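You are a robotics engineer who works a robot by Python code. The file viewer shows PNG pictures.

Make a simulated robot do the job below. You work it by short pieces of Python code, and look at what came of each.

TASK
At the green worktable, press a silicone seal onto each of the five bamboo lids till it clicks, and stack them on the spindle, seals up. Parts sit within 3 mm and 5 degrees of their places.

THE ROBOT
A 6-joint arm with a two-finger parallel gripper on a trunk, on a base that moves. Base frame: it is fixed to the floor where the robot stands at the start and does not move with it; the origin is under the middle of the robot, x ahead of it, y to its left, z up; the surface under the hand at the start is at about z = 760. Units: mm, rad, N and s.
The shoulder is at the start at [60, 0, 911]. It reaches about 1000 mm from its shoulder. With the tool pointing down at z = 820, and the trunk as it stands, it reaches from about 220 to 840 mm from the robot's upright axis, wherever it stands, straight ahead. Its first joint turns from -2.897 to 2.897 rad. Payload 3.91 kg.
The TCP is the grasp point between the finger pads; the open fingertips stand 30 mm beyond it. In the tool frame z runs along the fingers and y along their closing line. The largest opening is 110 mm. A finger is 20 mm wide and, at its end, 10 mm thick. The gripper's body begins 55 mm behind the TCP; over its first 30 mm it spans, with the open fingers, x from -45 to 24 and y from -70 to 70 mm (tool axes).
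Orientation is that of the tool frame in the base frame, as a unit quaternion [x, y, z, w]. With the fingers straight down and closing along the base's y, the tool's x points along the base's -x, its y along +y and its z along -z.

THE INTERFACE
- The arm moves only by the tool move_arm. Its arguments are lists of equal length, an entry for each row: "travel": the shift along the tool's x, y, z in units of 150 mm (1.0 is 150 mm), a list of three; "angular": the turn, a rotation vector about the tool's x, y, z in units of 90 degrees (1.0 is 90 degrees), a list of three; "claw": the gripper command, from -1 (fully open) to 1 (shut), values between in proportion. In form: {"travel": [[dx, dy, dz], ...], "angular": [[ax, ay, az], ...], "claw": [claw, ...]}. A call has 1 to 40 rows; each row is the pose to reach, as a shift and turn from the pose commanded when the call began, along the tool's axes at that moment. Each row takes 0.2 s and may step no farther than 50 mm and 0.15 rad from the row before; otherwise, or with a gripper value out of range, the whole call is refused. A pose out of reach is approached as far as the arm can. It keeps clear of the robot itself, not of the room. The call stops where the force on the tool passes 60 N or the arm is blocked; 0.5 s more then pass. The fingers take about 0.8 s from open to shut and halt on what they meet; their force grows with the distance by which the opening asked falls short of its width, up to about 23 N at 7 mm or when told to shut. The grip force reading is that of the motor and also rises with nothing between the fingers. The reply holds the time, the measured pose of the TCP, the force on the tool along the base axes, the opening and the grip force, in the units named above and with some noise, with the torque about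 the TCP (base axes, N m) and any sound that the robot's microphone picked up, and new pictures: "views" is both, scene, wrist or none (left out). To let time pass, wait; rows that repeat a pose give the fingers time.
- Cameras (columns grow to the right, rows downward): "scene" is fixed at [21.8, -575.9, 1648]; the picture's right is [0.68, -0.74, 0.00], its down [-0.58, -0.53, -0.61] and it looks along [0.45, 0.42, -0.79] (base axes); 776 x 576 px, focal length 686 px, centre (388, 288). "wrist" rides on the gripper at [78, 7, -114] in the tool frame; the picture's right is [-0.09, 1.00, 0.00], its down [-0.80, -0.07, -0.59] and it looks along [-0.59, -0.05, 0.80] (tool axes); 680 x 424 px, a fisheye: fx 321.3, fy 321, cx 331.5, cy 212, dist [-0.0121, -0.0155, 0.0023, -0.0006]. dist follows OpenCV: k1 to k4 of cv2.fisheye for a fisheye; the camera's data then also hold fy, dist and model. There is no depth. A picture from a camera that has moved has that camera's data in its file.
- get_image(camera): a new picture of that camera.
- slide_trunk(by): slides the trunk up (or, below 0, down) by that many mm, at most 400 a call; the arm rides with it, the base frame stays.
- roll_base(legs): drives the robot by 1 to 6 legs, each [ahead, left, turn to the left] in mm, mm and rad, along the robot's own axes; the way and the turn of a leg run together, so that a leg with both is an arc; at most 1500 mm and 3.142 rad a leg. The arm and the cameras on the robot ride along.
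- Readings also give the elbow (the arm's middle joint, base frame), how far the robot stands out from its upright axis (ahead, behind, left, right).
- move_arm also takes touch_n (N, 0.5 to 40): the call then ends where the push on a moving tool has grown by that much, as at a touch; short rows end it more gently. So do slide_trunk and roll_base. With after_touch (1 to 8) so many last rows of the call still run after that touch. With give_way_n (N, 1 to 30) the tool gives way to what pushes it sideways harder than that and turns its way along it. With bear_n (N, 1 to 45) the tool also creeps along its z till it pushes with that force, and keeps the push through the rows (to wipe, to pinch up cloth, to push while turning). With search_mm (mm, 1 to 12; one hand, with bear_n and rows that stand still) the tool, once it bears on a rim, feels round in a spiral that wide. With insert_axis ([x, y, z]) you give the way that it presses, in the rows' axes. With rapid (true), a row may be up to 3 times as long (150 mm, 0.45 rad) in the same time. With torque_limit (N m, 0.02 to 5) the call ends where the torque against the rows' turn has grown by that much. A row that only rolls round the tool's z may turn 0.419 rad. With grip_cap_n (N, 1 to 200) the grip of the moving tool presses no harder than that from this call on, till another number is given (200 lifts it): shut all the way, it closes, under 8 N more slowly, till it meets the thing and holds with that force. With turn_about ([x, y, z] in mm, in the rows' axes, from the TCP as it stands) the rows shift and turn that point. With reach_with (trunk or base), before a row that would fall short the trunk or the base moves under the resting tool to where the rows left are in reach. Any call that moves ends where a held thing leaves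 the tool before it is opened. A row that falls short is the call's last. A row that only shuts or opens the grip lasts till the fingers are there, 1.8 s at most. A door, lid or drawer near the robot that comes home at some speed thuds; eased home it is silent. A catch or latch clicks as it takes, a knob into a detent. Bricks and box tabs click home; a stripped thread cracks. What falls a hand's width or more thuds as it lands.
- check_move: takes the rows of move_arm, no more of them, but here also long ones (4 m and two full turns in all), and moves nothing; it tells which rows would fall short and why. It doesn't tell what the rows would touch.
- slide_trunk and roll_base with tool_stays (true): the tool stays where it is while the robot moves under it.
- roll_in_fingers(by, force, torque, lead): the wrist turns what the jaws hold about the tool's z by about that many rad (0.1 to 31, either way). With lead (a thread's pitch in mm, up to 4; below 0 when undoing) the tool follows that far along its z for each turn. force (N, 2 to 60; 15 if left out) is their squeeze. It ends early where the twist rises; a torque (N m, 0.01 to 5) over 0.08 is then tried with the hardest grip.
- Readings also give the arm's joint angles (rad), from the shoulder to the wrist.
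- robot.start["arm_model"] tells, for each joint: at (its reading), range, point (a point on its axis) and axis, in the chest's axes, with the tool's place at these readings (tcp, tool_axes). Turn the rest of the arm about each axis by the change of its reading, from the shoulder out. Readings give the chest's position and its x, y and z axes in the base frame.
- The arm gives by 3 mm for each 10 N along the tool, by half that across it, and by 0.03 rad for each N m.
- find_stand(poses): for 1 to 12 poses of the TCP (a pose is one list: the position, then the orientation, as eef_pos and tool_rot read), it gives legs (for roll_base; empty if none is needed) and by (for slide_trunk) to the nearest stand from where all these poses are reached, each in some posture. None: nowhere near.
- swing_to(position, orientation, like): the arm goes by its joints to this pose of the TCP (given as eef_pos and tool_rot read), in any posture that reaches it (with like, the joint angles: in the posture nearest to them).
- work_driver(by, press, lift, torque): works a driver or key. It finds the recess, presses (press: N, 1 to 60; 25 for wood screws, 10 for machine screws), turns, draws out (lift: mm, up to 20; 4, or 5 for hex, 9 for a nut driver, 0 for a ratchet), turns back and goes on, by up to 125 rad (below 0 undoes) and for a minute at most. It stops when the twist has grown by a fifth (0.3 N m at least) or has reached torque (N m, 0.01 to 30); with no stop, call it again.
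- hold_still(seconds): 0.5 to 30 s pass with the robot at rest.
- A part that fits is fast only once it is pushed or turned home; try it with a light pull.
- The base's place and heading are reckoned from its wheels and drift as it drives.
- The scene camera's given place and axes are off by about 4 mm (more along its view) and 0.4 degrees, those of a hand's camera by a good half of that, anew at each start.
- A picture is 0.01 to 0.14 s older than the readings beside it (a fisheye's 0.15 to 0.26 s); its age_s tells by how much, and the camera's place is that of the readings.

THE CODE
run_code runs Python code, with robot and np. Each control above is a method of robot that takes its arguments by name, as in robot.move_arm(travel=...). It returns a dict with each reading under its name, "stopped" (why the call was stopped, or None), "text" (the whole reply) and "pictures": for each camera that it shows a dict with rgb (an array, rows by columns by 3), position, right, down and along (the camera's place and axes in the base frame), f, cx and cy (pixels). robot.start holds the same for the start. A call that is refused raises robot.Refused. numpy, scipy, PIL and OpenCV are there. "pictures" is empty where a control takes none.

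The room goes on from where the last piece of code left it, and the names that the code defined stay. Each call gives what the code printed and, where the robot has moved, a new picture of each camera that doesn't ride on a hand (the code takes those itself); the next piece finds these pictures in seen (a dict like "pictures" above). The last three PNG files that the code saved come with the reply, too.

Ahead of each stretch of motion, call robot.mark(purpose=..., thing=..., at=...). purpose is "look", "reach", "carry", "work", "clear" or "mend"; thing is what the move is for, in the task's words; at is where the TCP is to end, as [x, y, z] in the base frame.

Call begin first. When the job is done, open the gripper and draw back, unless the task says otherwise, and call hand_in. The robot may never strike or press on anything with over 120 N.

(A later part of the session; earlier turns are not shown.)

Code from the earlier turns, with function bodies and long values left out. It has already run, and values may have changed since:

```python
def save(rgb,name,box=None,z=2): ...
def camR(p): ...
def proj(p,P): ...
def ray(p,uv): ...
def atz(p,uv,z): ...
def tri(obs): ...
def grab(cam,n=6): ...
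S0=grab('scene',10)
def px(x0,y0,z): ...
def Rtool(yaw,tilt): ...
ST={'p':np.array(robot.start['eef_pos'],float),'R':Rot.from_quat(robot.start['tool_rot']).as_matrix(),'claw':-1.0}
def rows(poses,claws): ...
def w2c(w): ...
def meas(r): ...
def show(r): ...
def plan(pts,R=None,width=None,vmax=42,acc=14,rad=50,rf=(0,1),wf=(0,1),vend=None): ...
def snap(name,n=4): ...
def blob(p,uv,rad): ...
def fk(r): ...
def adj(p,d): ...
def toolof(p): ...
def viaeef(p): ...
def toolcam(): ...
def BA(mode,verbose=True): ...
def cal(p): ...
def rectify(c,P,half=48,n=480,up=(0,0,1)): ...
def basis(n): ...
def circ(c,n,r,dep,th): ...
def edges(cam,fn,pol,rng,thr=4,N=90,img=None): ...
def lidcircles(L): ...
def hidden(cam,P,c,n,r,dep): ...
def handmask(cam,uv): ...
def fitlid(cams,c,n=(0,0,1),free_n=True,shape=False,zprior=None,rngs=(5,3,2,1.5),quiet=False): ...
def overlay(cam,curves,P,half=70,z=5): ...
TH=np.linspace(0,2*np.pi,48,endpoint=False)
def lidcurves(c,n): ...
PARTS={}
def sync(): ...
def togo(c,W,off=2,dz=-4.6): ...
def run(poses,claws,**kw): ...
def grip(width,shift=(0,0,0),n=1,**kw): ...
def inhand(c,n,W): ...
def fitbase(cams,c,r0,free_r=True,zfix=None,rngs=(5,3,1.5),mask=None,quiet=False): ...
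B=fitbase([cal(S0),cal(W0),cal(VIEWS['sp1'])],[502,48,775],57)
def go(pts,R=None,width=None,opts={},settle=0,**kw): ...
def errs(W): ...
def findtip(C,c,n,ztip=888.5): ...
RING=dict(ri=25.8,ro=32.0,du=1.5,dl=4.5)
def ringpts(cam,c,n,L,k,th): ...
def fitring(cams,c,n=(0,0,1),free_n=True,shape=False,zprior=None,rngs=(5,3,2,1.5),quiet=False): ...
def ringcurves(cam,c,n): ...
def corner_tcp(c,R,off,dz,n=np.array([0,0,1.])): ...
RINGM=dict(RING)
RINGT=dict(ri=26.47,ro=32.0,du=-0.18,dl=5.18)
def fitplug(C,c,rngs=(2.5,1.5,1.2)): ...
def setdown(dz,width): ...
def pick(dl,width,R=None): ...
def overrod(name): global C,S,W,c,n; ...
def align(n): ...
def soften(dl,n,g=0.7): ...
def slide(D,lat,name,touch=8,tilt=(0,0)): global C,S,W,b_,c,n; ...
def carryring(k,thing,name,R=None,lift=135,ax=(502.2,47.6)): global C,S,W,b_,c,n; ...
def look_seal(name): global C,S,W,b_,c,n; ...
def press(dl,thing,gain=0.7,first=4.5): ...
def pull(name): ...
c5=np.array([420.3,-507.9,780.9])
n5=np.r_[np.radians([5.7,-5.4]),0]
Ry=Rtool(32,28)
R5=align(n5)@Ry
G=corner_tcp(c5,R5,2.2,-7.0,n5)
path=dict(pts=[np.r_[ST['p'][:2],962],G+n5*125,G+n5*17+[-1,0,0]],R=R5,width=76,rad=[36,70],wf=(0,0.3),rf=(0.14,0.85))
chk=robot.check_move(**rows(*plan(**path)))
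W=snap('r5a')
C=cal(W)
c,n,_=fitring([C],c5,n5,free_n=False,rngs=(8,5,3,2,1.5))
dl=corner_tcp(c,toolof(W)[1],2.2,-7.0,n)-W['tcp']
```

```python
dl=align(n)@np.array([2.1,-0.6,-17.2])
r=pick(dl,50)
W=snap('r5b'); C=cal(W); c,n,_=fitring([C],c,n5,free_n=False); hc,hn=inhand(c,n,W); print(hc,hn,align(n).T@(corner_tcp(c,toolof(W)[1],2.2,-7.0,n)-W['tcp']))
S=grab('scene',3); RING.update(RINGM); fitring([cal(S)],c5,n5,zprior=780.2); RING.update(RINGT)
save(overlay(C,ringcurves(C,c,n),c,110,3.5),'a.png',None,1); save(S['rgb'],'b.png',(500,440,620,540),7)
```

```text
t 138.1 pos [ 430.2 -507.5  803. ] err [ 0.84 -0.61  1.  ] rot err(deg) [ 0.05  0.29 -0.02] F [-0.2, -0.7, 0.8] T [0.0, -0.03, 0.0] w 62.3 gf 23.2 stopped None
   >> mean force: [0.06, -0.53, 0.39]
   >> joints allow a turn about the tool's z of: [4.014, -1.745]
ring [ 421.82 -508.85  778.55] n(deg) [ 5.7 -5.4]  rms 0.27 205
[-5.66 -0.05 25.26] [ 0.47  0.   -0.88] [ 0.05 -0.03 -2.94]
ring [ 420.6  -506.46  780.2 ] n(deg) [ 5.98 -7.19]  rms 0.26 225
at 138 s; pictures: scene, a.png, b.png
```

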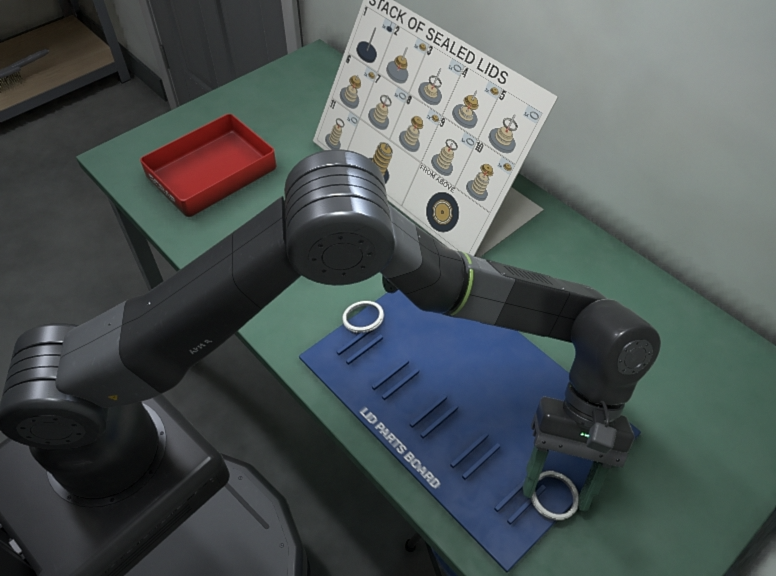

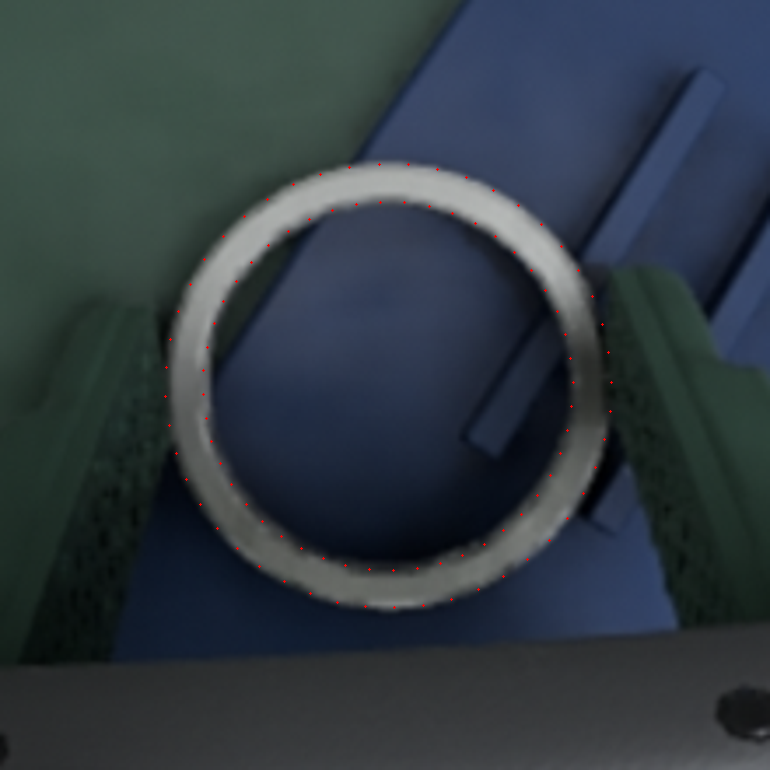

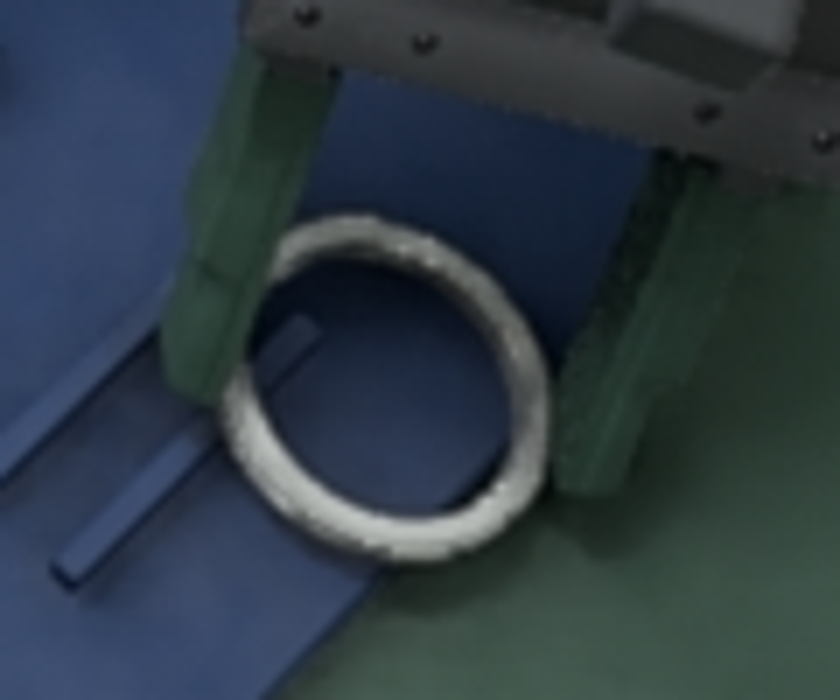

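```python
dl=carryring(4,'fourth silicone seal','r5c',R=Ry,ax=(501.6,47.2))
RING.update(RINGM); fitring([cal(S)],c,zprior=c[2],rngs=(2,1.5)); print(PARTS['R1']); fitring([cal(S)],*PARTS['R1'],zprior=PARTS['R1'][0][2]); fitring([cal(S0)],*PARTS['R1'],zprior=PARTS['R1'][0][2]); RING.update(RINGT)
```

```text
[507.39  50.88 886.96]
t 143.8 pos [506.9  51.4 885.6] err [-0.49  0.52 -1.36] rot err(deg) [-0.11 -0.1   0.09] F [-0.4, -0.1, -0.4] T [0.01, -0.03, 0.02] w 62.3 gf 23.0 stopped None
   >> mean force: [0.06, 0.02, -0.21]
   >> joints allow a turn about the tool's z of: [3.142, -2.793]
offsets eef [-0.49  0.52 -1.36] cam [ 0.1   0.57 -0.73] fk [-1.55  0.04 -0.17]
ring [501.47  47.68 860.42] n(deg) [0. 0.]  rms 0.28 214
(array([-5.95, -0.23, 25.33]), array([ 0.47, -0.  , -0.88]))
base [502.7   47.12 775.19  57.74] 0.18 113
plug [501.86  46.48  25.08] 0.51 114
offset [  0.39  -1.2  -11.23]
ring [502.18  50.13 860.42] n(deg) [-1.28 -0.86]  rms 0.2 237
(array([ 456.42, -126.81,  779.24]), array([0.01, 0.22, 0.98]))
ring [ 456.39 -125.34  779.24] n(deg) [ 1.1  12.08]  rms 0.17 235
ring [ 456.29 -127.05  779.24] n(deg) [ 0.96 11.8 ]  rms 0.18 242
at 144 s; pictures: scene, a.png, b.png
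```

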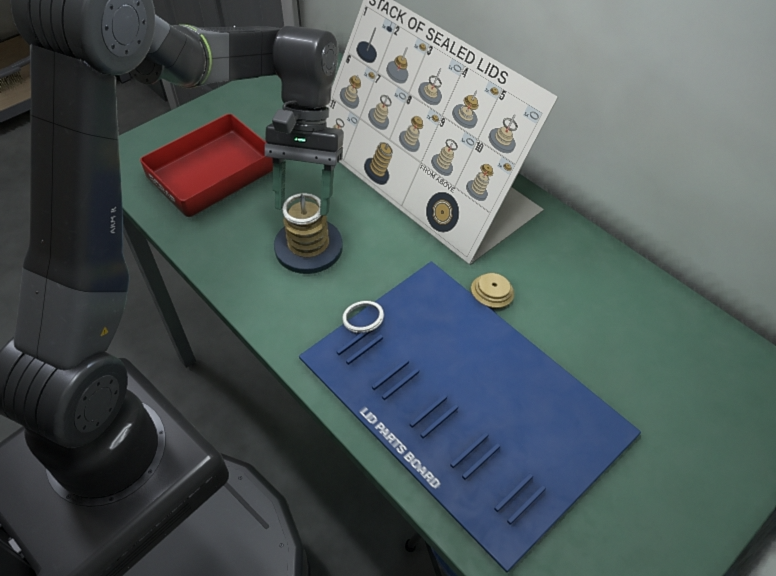

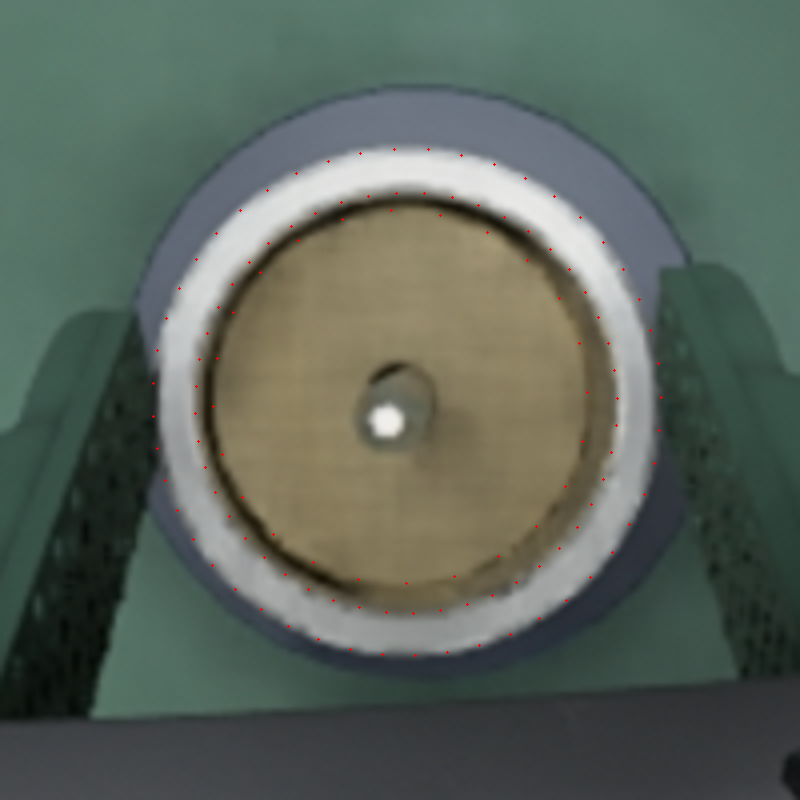

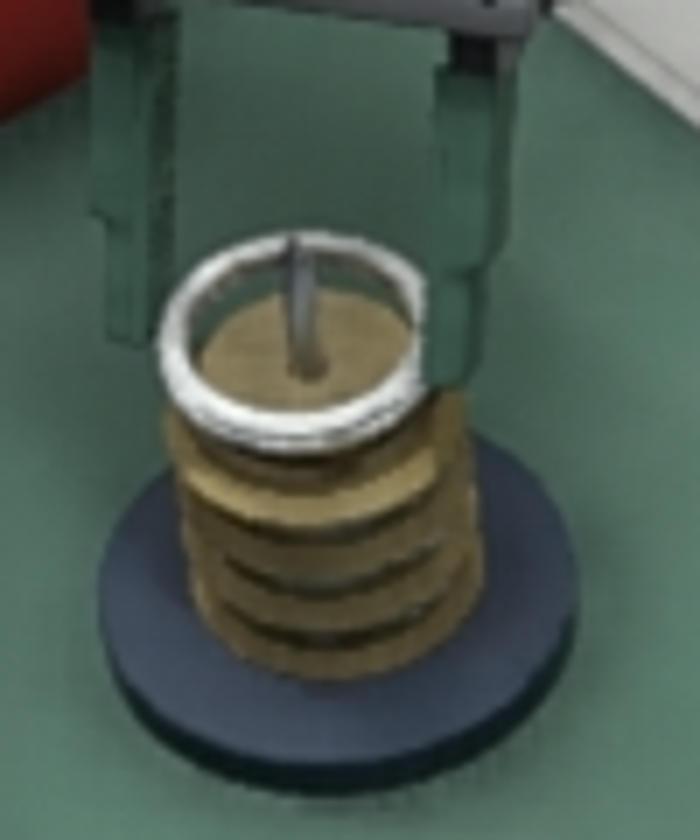

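```python
r=press(dl,'fourth silicone seal')
ia,ib=look_seal('r5d'); save(ia,'a.png',None,1); save(ib,'b.png',None,7)
if r.get('heard')=='snap': pull('r5e')
```

```text
t 146.9 pos [508.4  51.7 871.3] err [0.74 1.66 0.07] rot err(deg) [-0.03 -0.08 -0.04] F [0.9, 2.3, 4.8] T [0.09, 0.05, -0.01] w 62.0 gf 23.1 stopped None
   >> joints allow a turn about the tool's z of: [3.142, -2.793]
   >> heard: snap
ring [502.77  48.15 847.25] n(deg) [ 0. -0.]  rms 0.28 220
(array([-5.36, -0.06, 24.38]), array([ 0.47,  0.  , -0.88]))
base [503.35  49.02 774.12  57.74] 0.16 101
plug [502.7   48.15  25.16] 0.17 121
ring over base 73.12127069071857
seat z 871.923807022366
t 148.0 pos [507.1  52.8 875.7] err [-0.76  2.56 -1.22] rot err(deg) [ 0.11 -0.16 -0.06] F [1.8, 2.5, -1.9] T [0.04, -0.05, -0.04] w 62.0 gf 23.0 stopped None
   >> mean force: [1.79, 2.7, -1.29]
   >> joints allow a turn about the tool's z of: [3.142, -2.793]
ring [501.59  49.2  851.63] n(deg) [ 0. -0.]  rms 0.3 220
(array([-5.38, -0.13, 24.37]), array([ 0.47, -0.  , -0.89]))
base [502.24  49.73 775.84  57.74] 0.17 104
plug [501.57  49.11  25.22] 0.19 121
ring over base 75.79572708415367
at 148 s; pictures: scene, a.png, b.png
```

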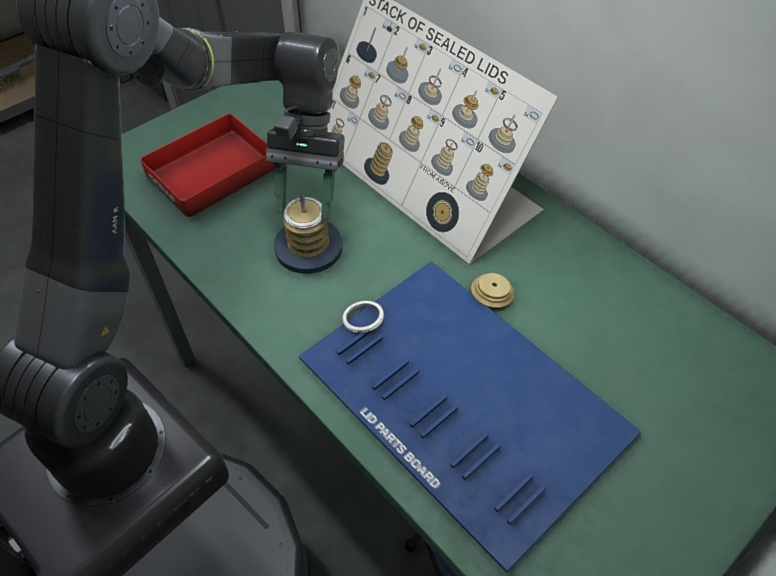

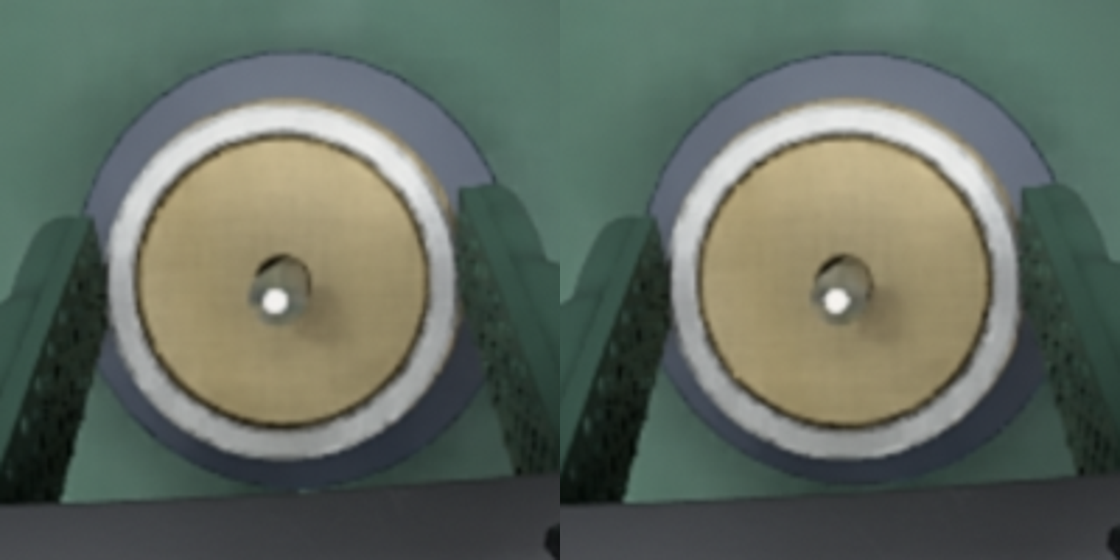

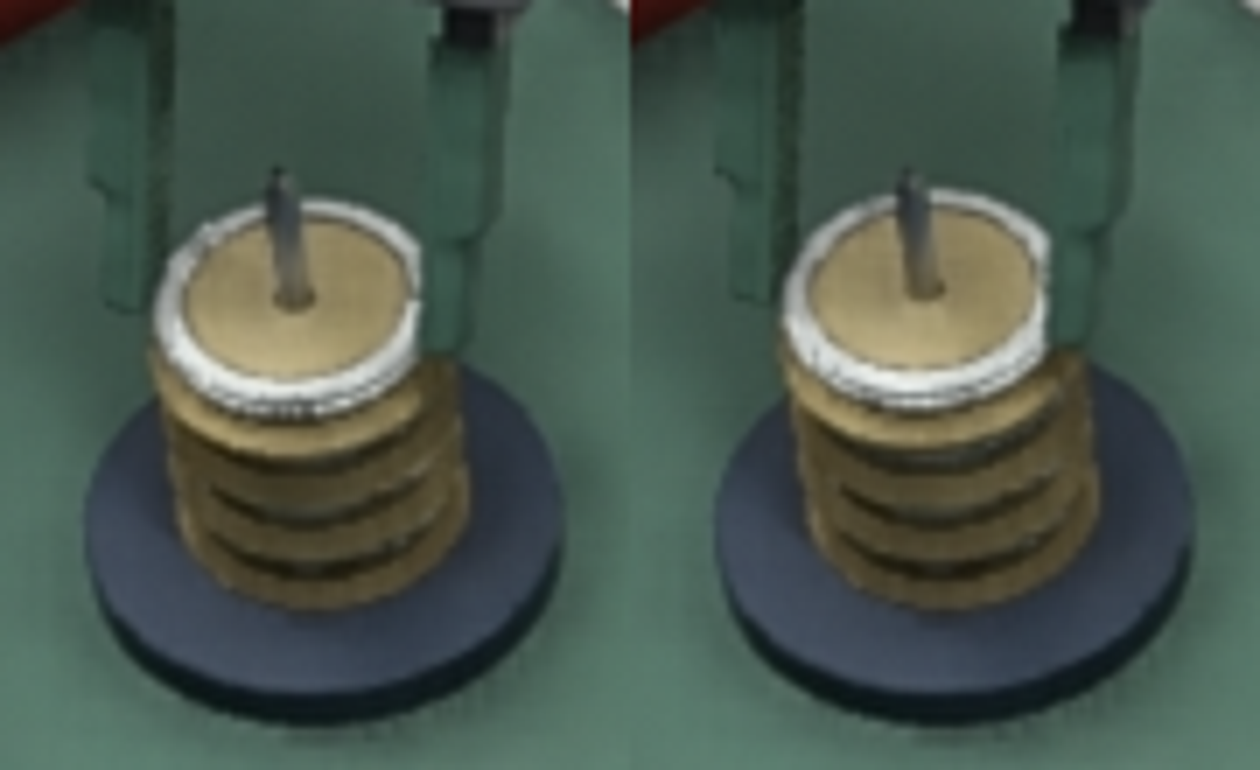

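```python
S=grab('scene',3); CS=cal(S)
c2,n2,_=fitlid([CS],*PARTS['L2'],free_n=False,zprior=PARTS['L2'][0][2]); fitlid([CS],*PARTS['L2'],zprior=PARTS['L2'][0][2])
br=atz(CS,(470,263),760); bl=atz(CS,(313,143),760); ey=(bl-br)/np.linalg.norm(bl-br)
d_=ray(CS,(557,97)); tr=CS['position']+d_*((br-CS['position'])@ey)/(d_@ey); print(br,bl,tr)
card=np.array([br+(bl-br)*s+(tr-br)*t for s in np.linspace(0,1,80) for t in np.linspace(0,1,60)])
BOX=[((-10,-50,-55),(10,50,30)),((-45,-72,-85),(24,72,-55)),((-60,-72,-130),(28,72,-85)),((-50,-55,-255),(50,55,-130)),((28,-15,-150),(110,28,-100))]
def clear(p,R,pts):
    q=(pts-p)@R; return [round(float(np.linalg.norm(np.maximum(0,np.maximum(np.array(lo)-q,q-np.array(hi))),axis=1).min())) for lo,hi in BOX]
for yaw in [0,-20,-40,-55,-70,-85,110,130,150]:
    R2=align(n2)@Rtool(yaw,28); G=corner_tcp(c2,R2,2,-4.6,n2)
    ps,cl=plan([np.r_[ST['p'][:2],955],G+[-25,0,110],G+n2*11],R2,57,rad=[36,60],rf=(0.14,0.75))
    print(yaw,len(ps),np.min([clear(p,R,card) for p,R in ps],0),robot.check_move(**rows(ps,cl))['text'][:150])
```

```text
lid [ 640.55 -239.55  783.34] n(deg) [ 5.56 -0.06]  rms 0.23 175
lid [ 640.64 -239.57  783.34] n(deg) [ 5.26 -2.07]  rms 0.18 177
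[ 666.29 -172.82  760.  ] [697.01 244.2  760.  ] [ 817.42 -183.95 1018.3 ]
0 14 [33  0  0  1 70] every row is in reach
-20 15 [27 12 15 37 73] would fall short: row 11, 12, 13, 14 (row 11: joint 5 at its end (1 is at the shoulder); short by 41.0 mm and 0.07 rad; another posture of the arm rea
-40 17 [27 26 33 61 80] would fall short: row 13, 14 (row 13: joint 5 at its end (1 is at the shoulder); short by 21.0 mm and 0.052 rad; another posture of the arm reaches th
-55 19 [26 34 43 72 87] every row is in reach
-70 21 [33 49 60 82 90] every row is in reach
-85 23 [45 68 79 96 86] every row is in reach
110 18 [31 19 33 69 92] every row is in reach
130 21 [ 29  31  48  83 101] every row is in reach
150 23 [ 26  50  71 100  96] every row is in reach
at 148 s; pictures: scene
```

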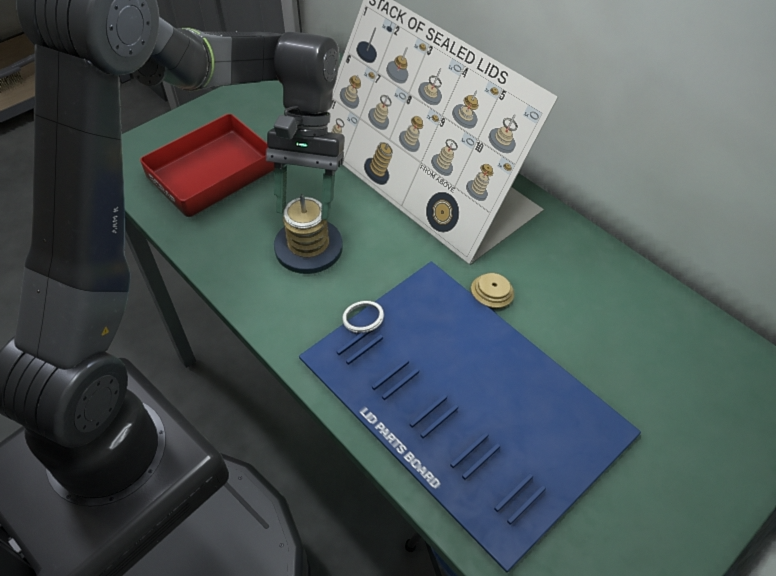

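```python
Rz=Rtool(-72,28); R2=align(n2)@Rz; G=corner_tcp(c2,R2,2,-4.6,n2); print(G)
robot.mark(purpose='clear',thing='fourth silicone seal',at=(ST['p']+[0,0,70]).tolist())
p=ST['p']+[0.6,1.0,0]; R=ST['R']
r=run([(p-[0,0,2],R),(p-[0,0,3.9],R),(p-[0,0,3.9],R)],[ST['claw'],ST['claw'],w2c(74)])
if 'heard' not in r:
    robot.mark(purpose='reach',thing='fifth bamboo lid',at=G.tolist())
    r=go([np.r_[ST['p'][:2],958],G+[-25,0,110],G+n2*12+[-1,0,0]],R2,57,rad=[36,60],rf=(0.14,0.75),wf=(0.3,0.7),settle=3)
    W=snap('l2a'); errs(W); C=cal(W); c,n,_=fitlid([C],c2,n2,rngs=(8,5,3,2,1.5))
    dl=corner_tcp(c,toolof(W)[1],1.8,-4.6,n)-W['tcp']; print('to go',dl,align(n).T@dl)
    save(overlay(C,lidcurves(c,n),c,130,3),'a.png',None,1)
```

```text
[ 644.97 -245.91  807.43]
t 149.1 pos [507.8  49.3 871.1] err [-0.66 -1.94 -1.92] rot err(deg) [-0.07  0.17  0.08] F [0.8, 0.0, 0.5] T [-0.02, -0.04, -0.02] w 74.3 gf 0.0 stopped None
   >> joints allow a turn about the tool's z of: [3.142, -2.793]
t 154.9 pos [ 647.9 -246.4  816.7] err [ 2.76 -0.47 -2.67] rot err(deg) [0.1  0.2  0.21] F [-0.4, -0.1, 0.1] T [-0.03, 0.02, -0.01] w 58.2 gf 0.0 stopped None
   >> mean force: [0.04, -0.11, 0.02]
   >> joints allow a turn about the tool's z of: [2.094, -3.84]
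offsets eef [ 2.76 -0.47 -2.67] cam [ 3.02  0.19 -2.05] fk [ 1.24  1.07 -1.31]
lid [ 642.59 -242.08  782.11] n(deg) [ 6.92 -0.66]  rms 0.23 194
to go [ -0.97  -1.82 -10.54] [  0.31  -1.94 -10.56]
at 155 s; pictures: scene, a.png
```

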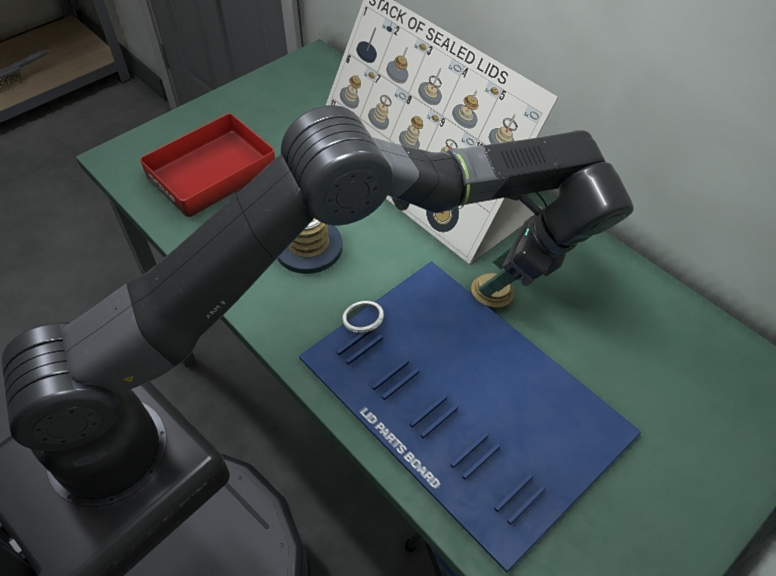

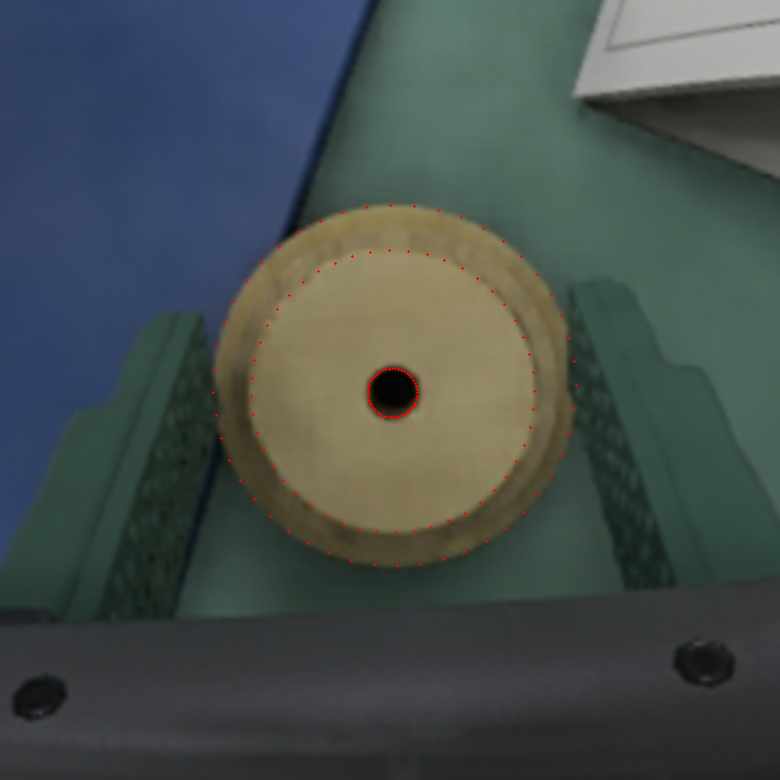

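```python
n2=np.r_[np.radians([6.5,-0.3]),0]; n2[2]=np.sqrt(1-n2@n2); R2b=align(n2)@Rz
dl=corner_tcp(c,R2b@R2.T@toolof(W)[1],1.8,-4.6,n2)-W['tcp']; print(dl)
r=pick(soften(dl,n2,0.8),38,R2b)
W=snap('l2b'); C=cal(W); c,n,_=fitlid([C],c,n2); hc,hn=inhand(c,n,W); rest=corner_tcp(c,toolof(W)[1],2,-4.5,n)-W['tcp']; print(hc,hn,align(n).T@rest)
save(overlay(C,lidcurves(c,n),c,110,3),'a.png',None,1)
H=np.array([501.8,47.0,888.5+26])-Rz@hc; print(H)
path=dict(pts=[ST['p']+[0,0,125],H+[0,0,16],H],R=Rz,rad=[60,8],rf=(0.1,0.6),acc=12)
ps,cl=plan(**path); print(np.min([clear(p,R,card) for p,R in ps],0),robot.check_move(**rows(ps,cl))['text'][:200])
```

```text
[ -0.48  -1.98 -10.62]
t 156.6 pos [ 645.4 -247.2  808.5] err [ 0.89  0.3  -0.27] rot err(deg) [ 0.11 -0.03  0.22] F [0.0, -0.1, 1.3] T [0.0, 0.04, 0.02] w 49.1 gf 23.3 stopped None
   >> mean force: [0.34, 0.16, 0.4]
   >> joints allow a turn about the tool's z of: [2.094, -3.84]
lid [ 639.93 -239.83  782.9 ] n(deg) [ 7.79 -1.29]  rms 0.22 164
[-5.45 -0.15 26.64] [ 0.45  0.02 -0.89] [-0.51  1.   -1.66]
[504.32  39.72 940.58]
[36 53 64 84 89] every row is in reach
at 157 s; pictures: scene, a.png
```

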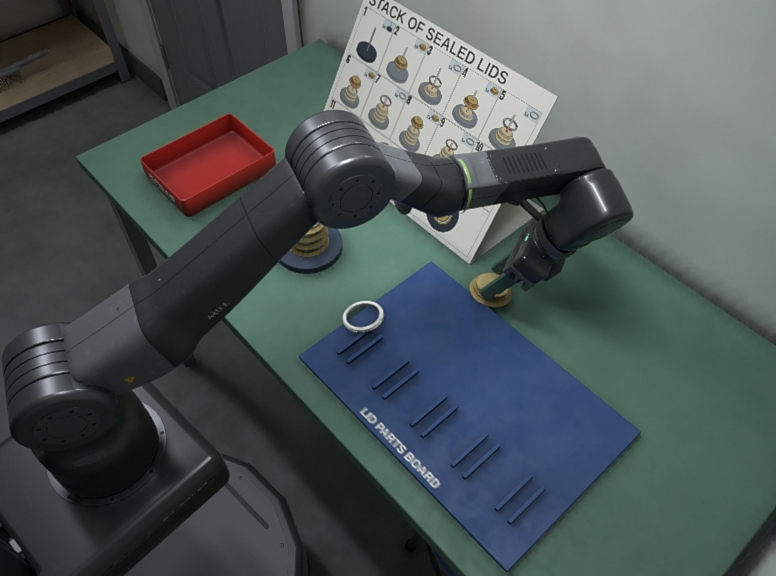

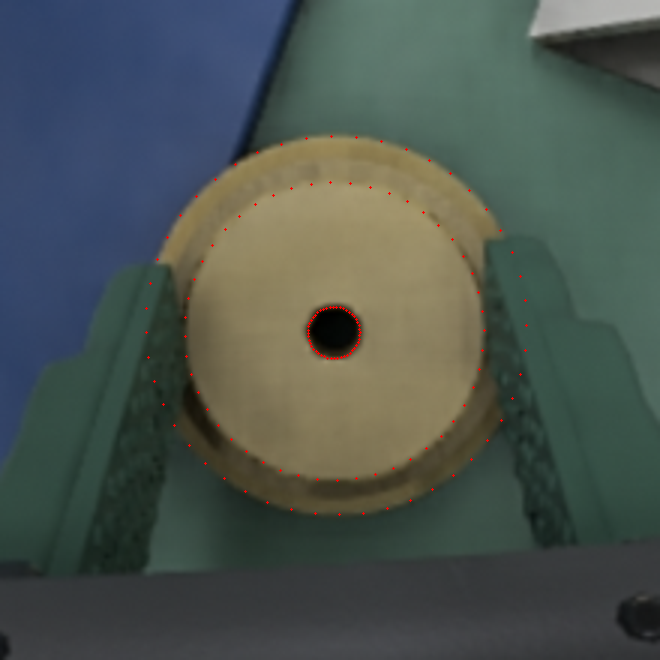

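```python
nn=Rz@hn; Rz2=align(np.r_[nn[:2]*0.7,1]).T@Rz
H=np.array([501.8,47.0,888.5+26])-Rz2@hc
robot.mark(purpose='carry',thing='fifth bamboo lid',at=(H-[0,0,46]).tolist())
r=go([ST['p']+[0,0,125],H+[0,0,16],H],Rz2,rad=[60,8],rf=(0.1,0.6),acc=11,settle=3)
dl=overrod('l2c')
```

```text
t 161.1 pos [504.4  39.5 939.6] err [ 0.5  -0.57 -1.11] rot err(deg) [ 0.19  0.2  -0.05] F [0.2, 0.3, 0.0] T [-0.03, 0.0, 0.01] w 49.1 gf 23.3 stopped None
   >> mean force: [-0.03, -0.11, -0.38]
   >> joints allow a turn about the tool's z of: [1.745, -4.014]
offsets eef [ 0.5  -0.57 -1.11] cam [ 0.3  -0.96 -1.57] fk [-0.15 -1.35 -0.6 ]
lid [502.42  46.5  913.67] n(deg) [ 1.11 -0.57]  rms 0.25 149
(array([-5.38,  0.07, 26.39]), array([ 0.44,  0.02, -0.9 ]))
tip offset None
base [502.57  48.35 776.57  57.74] 0.43 64
at 161 s; pictures: scene, a.png, b.png
```

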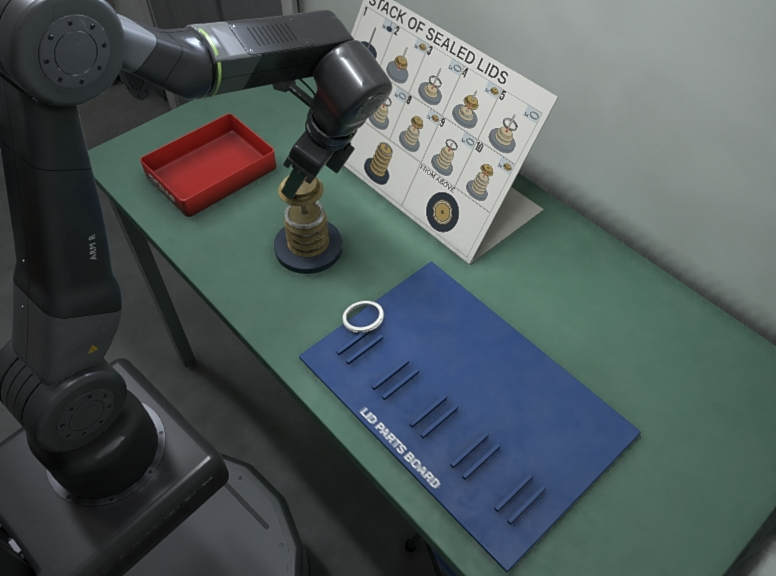

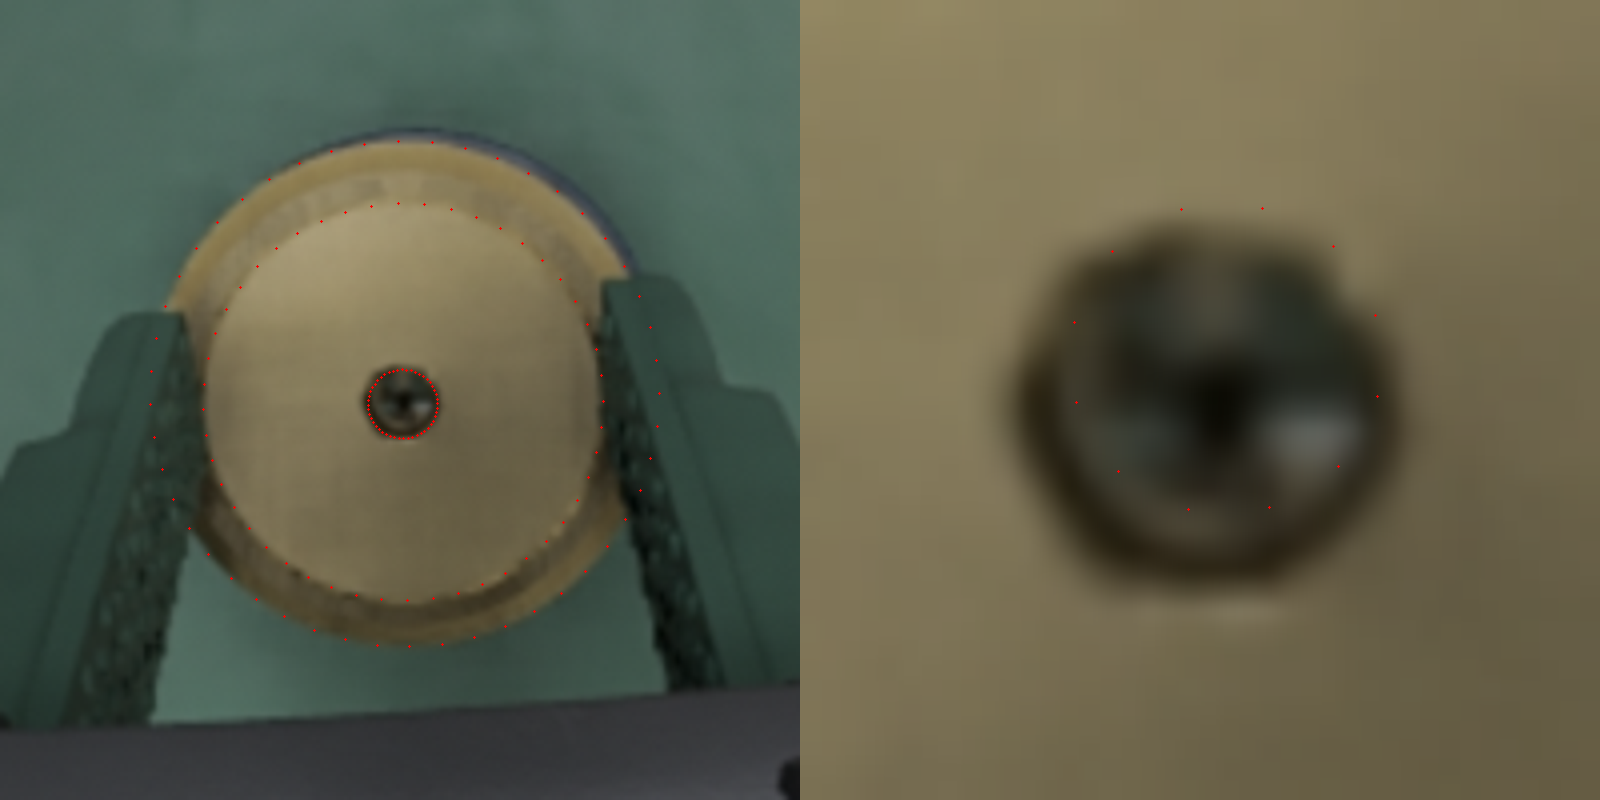

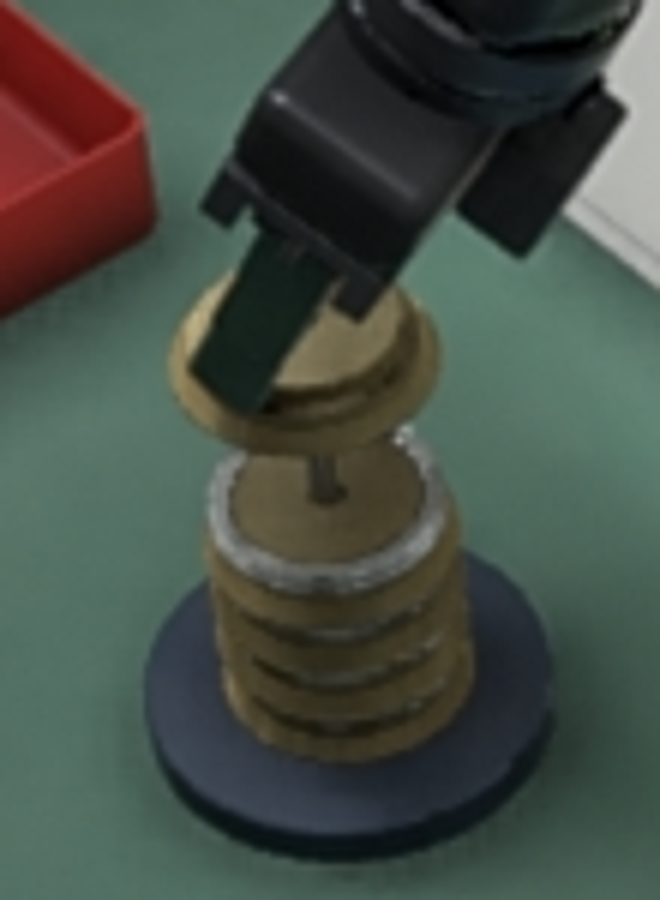

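```python
W=snap('l2c',10); C=cal(W); Cb=dict(C); Cb['rgb']=np.clip(C['rgb']*2.6,0,255)
b_=fitbase([C],[502.5,47,775.8],B[3],False,775.8,rngs=(2.5,1.5),mask=(c,n,35.5,14.1))
u,v=proj(C,c)[0]; x0,y0=int(u-20),int(v-20); T=atz(C,(x0+420/20-.5,y0+390/20-.5),888.5); print(T,T-c)
save(overlay(Cb,[circ(c,(0,0,1),3.9,c[2]-884,TH[::3]),circ(c,(0,0,1),1.8,c[2]-888.5,TH[::4])],c,14,28),'a.png',None,1)
fitlid([cal(S)],c,free_n=False,zprior=c[2],rngs=(2,1.5))
```

```text
base [501.61  45.44 775.8   57.74] 0.28 44
[501.98  45.84 888.5 ] [ -0.44  -0.66 -25.17]
lid [502.3   48.41 913.67] n(deg) [ 0. -0.]  rms 0.23 101
at 161 s; pictures: a.png
```

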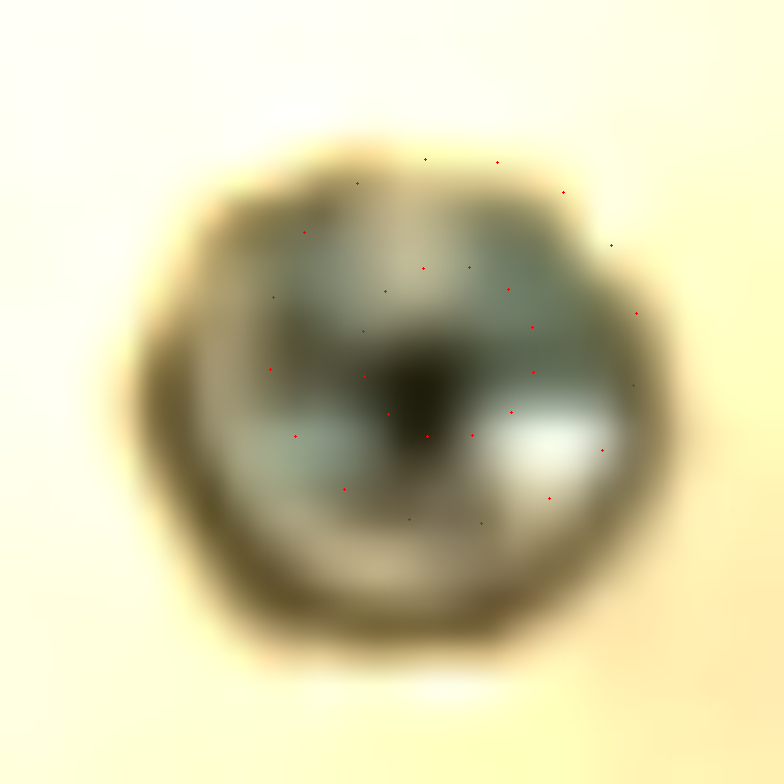

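```python
hc,hn=inhand(c,n,W)
slide(46.0,np.array([-0.4,-0.5,0]),'l2d',touch=7,tilt=(0.7,-0.2))
```

```text
t 165.3 pos [503.2  39.4 894.8] err [ 0.01 -0.26  5.24] rot err(deg) [ 0.09  0.11 -0.14] F [0.3, -1.2, 1.8] T [0.0, 0.01, -0.03] w 49.1 gf 23.3 stopped stopped in row 19: the force on the tool changed by as much as was asked; the commanded pose now lies on the row's line, as far along as the tool got
   >> joints allow a turn about the tool's z of: [1.92, -4.014]
   >> stopped in row 19: the force on the tool changed by as much as was asked; the commanded pose now lies on the row's line, as far along as the tool got
went down 45.95819708948693 of 46.0
offsets eef [ 0.01 -0.26  0.  ] cam [ 0.46 -0.41 -2.27] fk [-0.09 -0.5  -0.8 ]
lid [502.05  46.26 869.09] n(deg) [1.59 0.04]  rms 0.24 141
(array([-5.41,  0.48, 26.08]), array([ 0.44,  0.05, -0.9 ]))
base [501.4   45.59 777.04  57.74] 0.17 121
top over base 92.04281686353261
base [502.39  48.37 776.57  57.74] 0.39 60
at 165 s; pictures: scene, a.png, b.png
```

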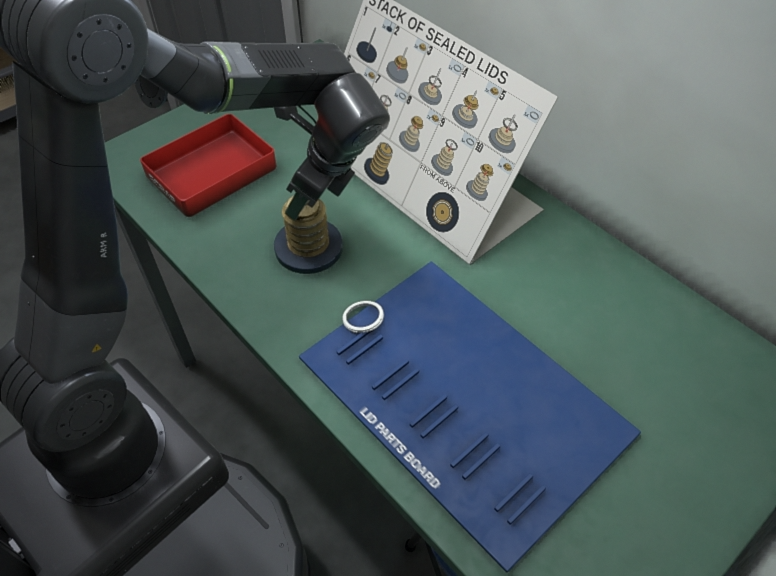

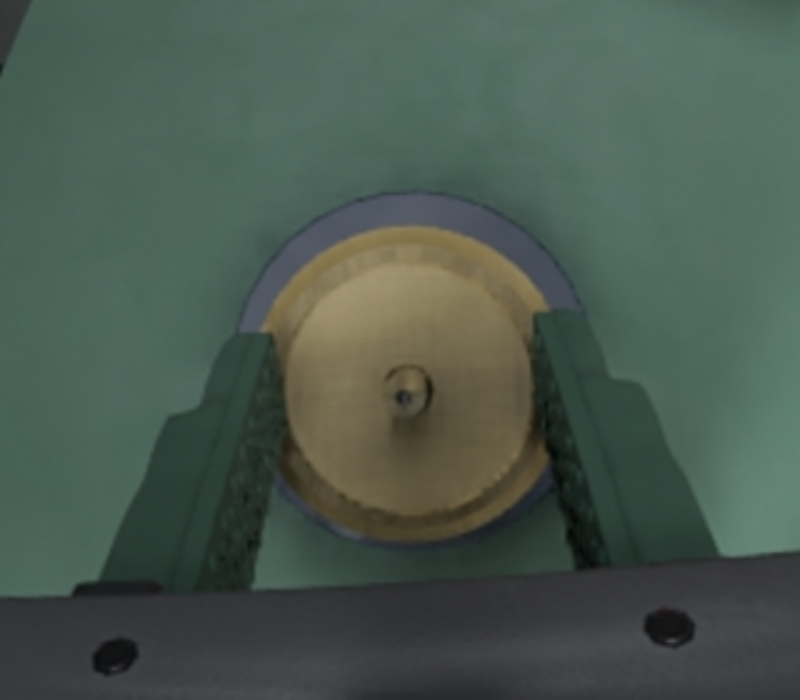

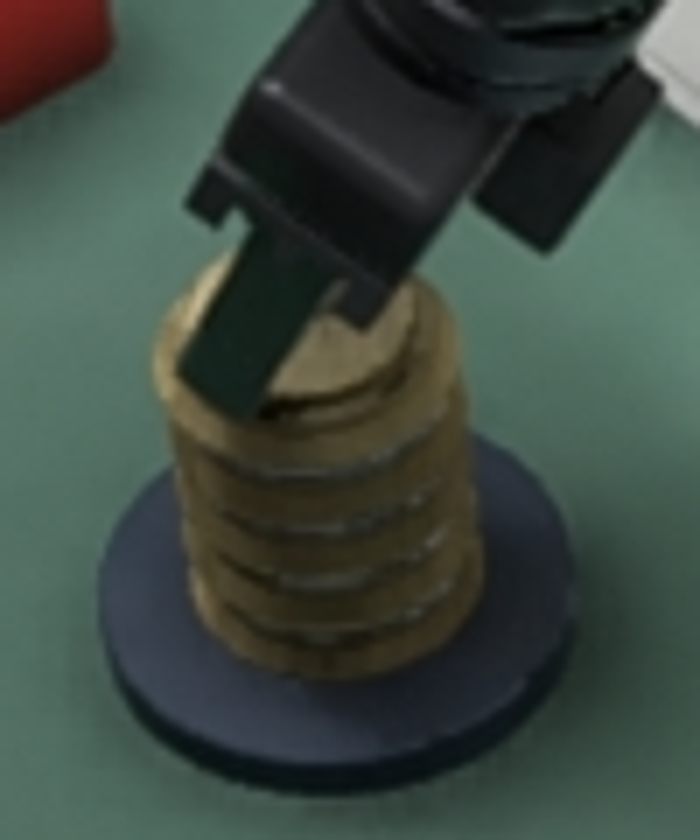

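```python
cr,nr=PARTS['R1']; cr=cr+[0.1,1.7,0]
Rw=Rtool(-82,28); R1=align(nr)@Rw; G=corner_tcp(cr,R1,2.2,-7.3,nr); print(G)
path=dict(pts=[np.r_[ST['p'][:2],958],G+[5,15,130],G+nr*18],R=R1,width=76,rad=[30,70],wf=(0,0.3),rf=(0.25,0.85))
ps,cl=plan(**path); stack=np.vstack([circ(np.array([502.5,48,z]),(0,0,1),35,0,TH) for z in range(780,856,5)]+[[[502.5,48,z] for z in range(868,890)]])
print([min(clear(p,R,stack)) for p,R in ps])
chk=robot.check_move(**rows(ps,cl)); print(chk['text']); assert 'every row is in reach' in chk['text']
robot.mark(purpose='clear',thing='fifth bamboo lid',at=(ST['p']+[0,0,50]).tolist())
r=grip(62)
robot.mark(purpose='reach',thing='fifth silicone seal',at=G.tolist())
r=go(**path,settle=3)
W=snap('r1a'); errs(W); C=cal(W); c,n,_=fitring([C],cr,nr,free_n=False,rngs=(8,5,3,2,1.5))
dl=corner_tcp(c,toolof(W)[1],2.2,-7.3,n)-W['tcp']; print('to go',dl,align(n).T@dl)
save(overlay(C,ringcurves(C,c,n),c,130,3),'a.png',None,1); save(W['rgb'],'b.png',None,1.5)
```

```text
[ 457.73 -127.07  801.89]
[0, 2, 31, 46, 66, 80, 96, 106, 110, 110, 106]
every row is in reach
t 166.2 pos [503.5  39.3 894.4] err [ 0.31 -0.36 -0.4 ] rot err(deg) [ 0.24  0.28 -0.02] F [-0.7, 0.1, 0.2] T [0.02, 0.01, 0.0] w 62.0 gf 0.0 stopped None
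   >> mean force: [0.24, 0.02, 0.72]
   >> joints allow a turn about the tool's z of: [1.92, -4.014]
t 169.1 pos [ 459.  -125.4  816.6] err [ 1.07 -2.22 -2.86] rot err(deg) [ 0.08 -0.2   0.41] F [0.6, 0.3, -0.6] T [0.01, 0.01, 0.0] w 75.7 gf 0.0 stopped None
   >> mean force: [0.2, 0.08, -0.16]
   >> joints allow a turn about the tool's z of: [1.92, -4.014]
offsets eef [ 1.07 -2.22 -2.86] cam [ 0.03 -1.45 -2.66] fk [-0.49 -2.22 -2.59]
ring [ 456.19 -128.53  777.38] n(deg) [ 0.64 12.37]  rms 0.26 246
to go [ -1.71  -5.15 -16.56] [ -1.52  -1.45 -17.3 ]
at 169 s; pictures: scene, a.png, b.png
```

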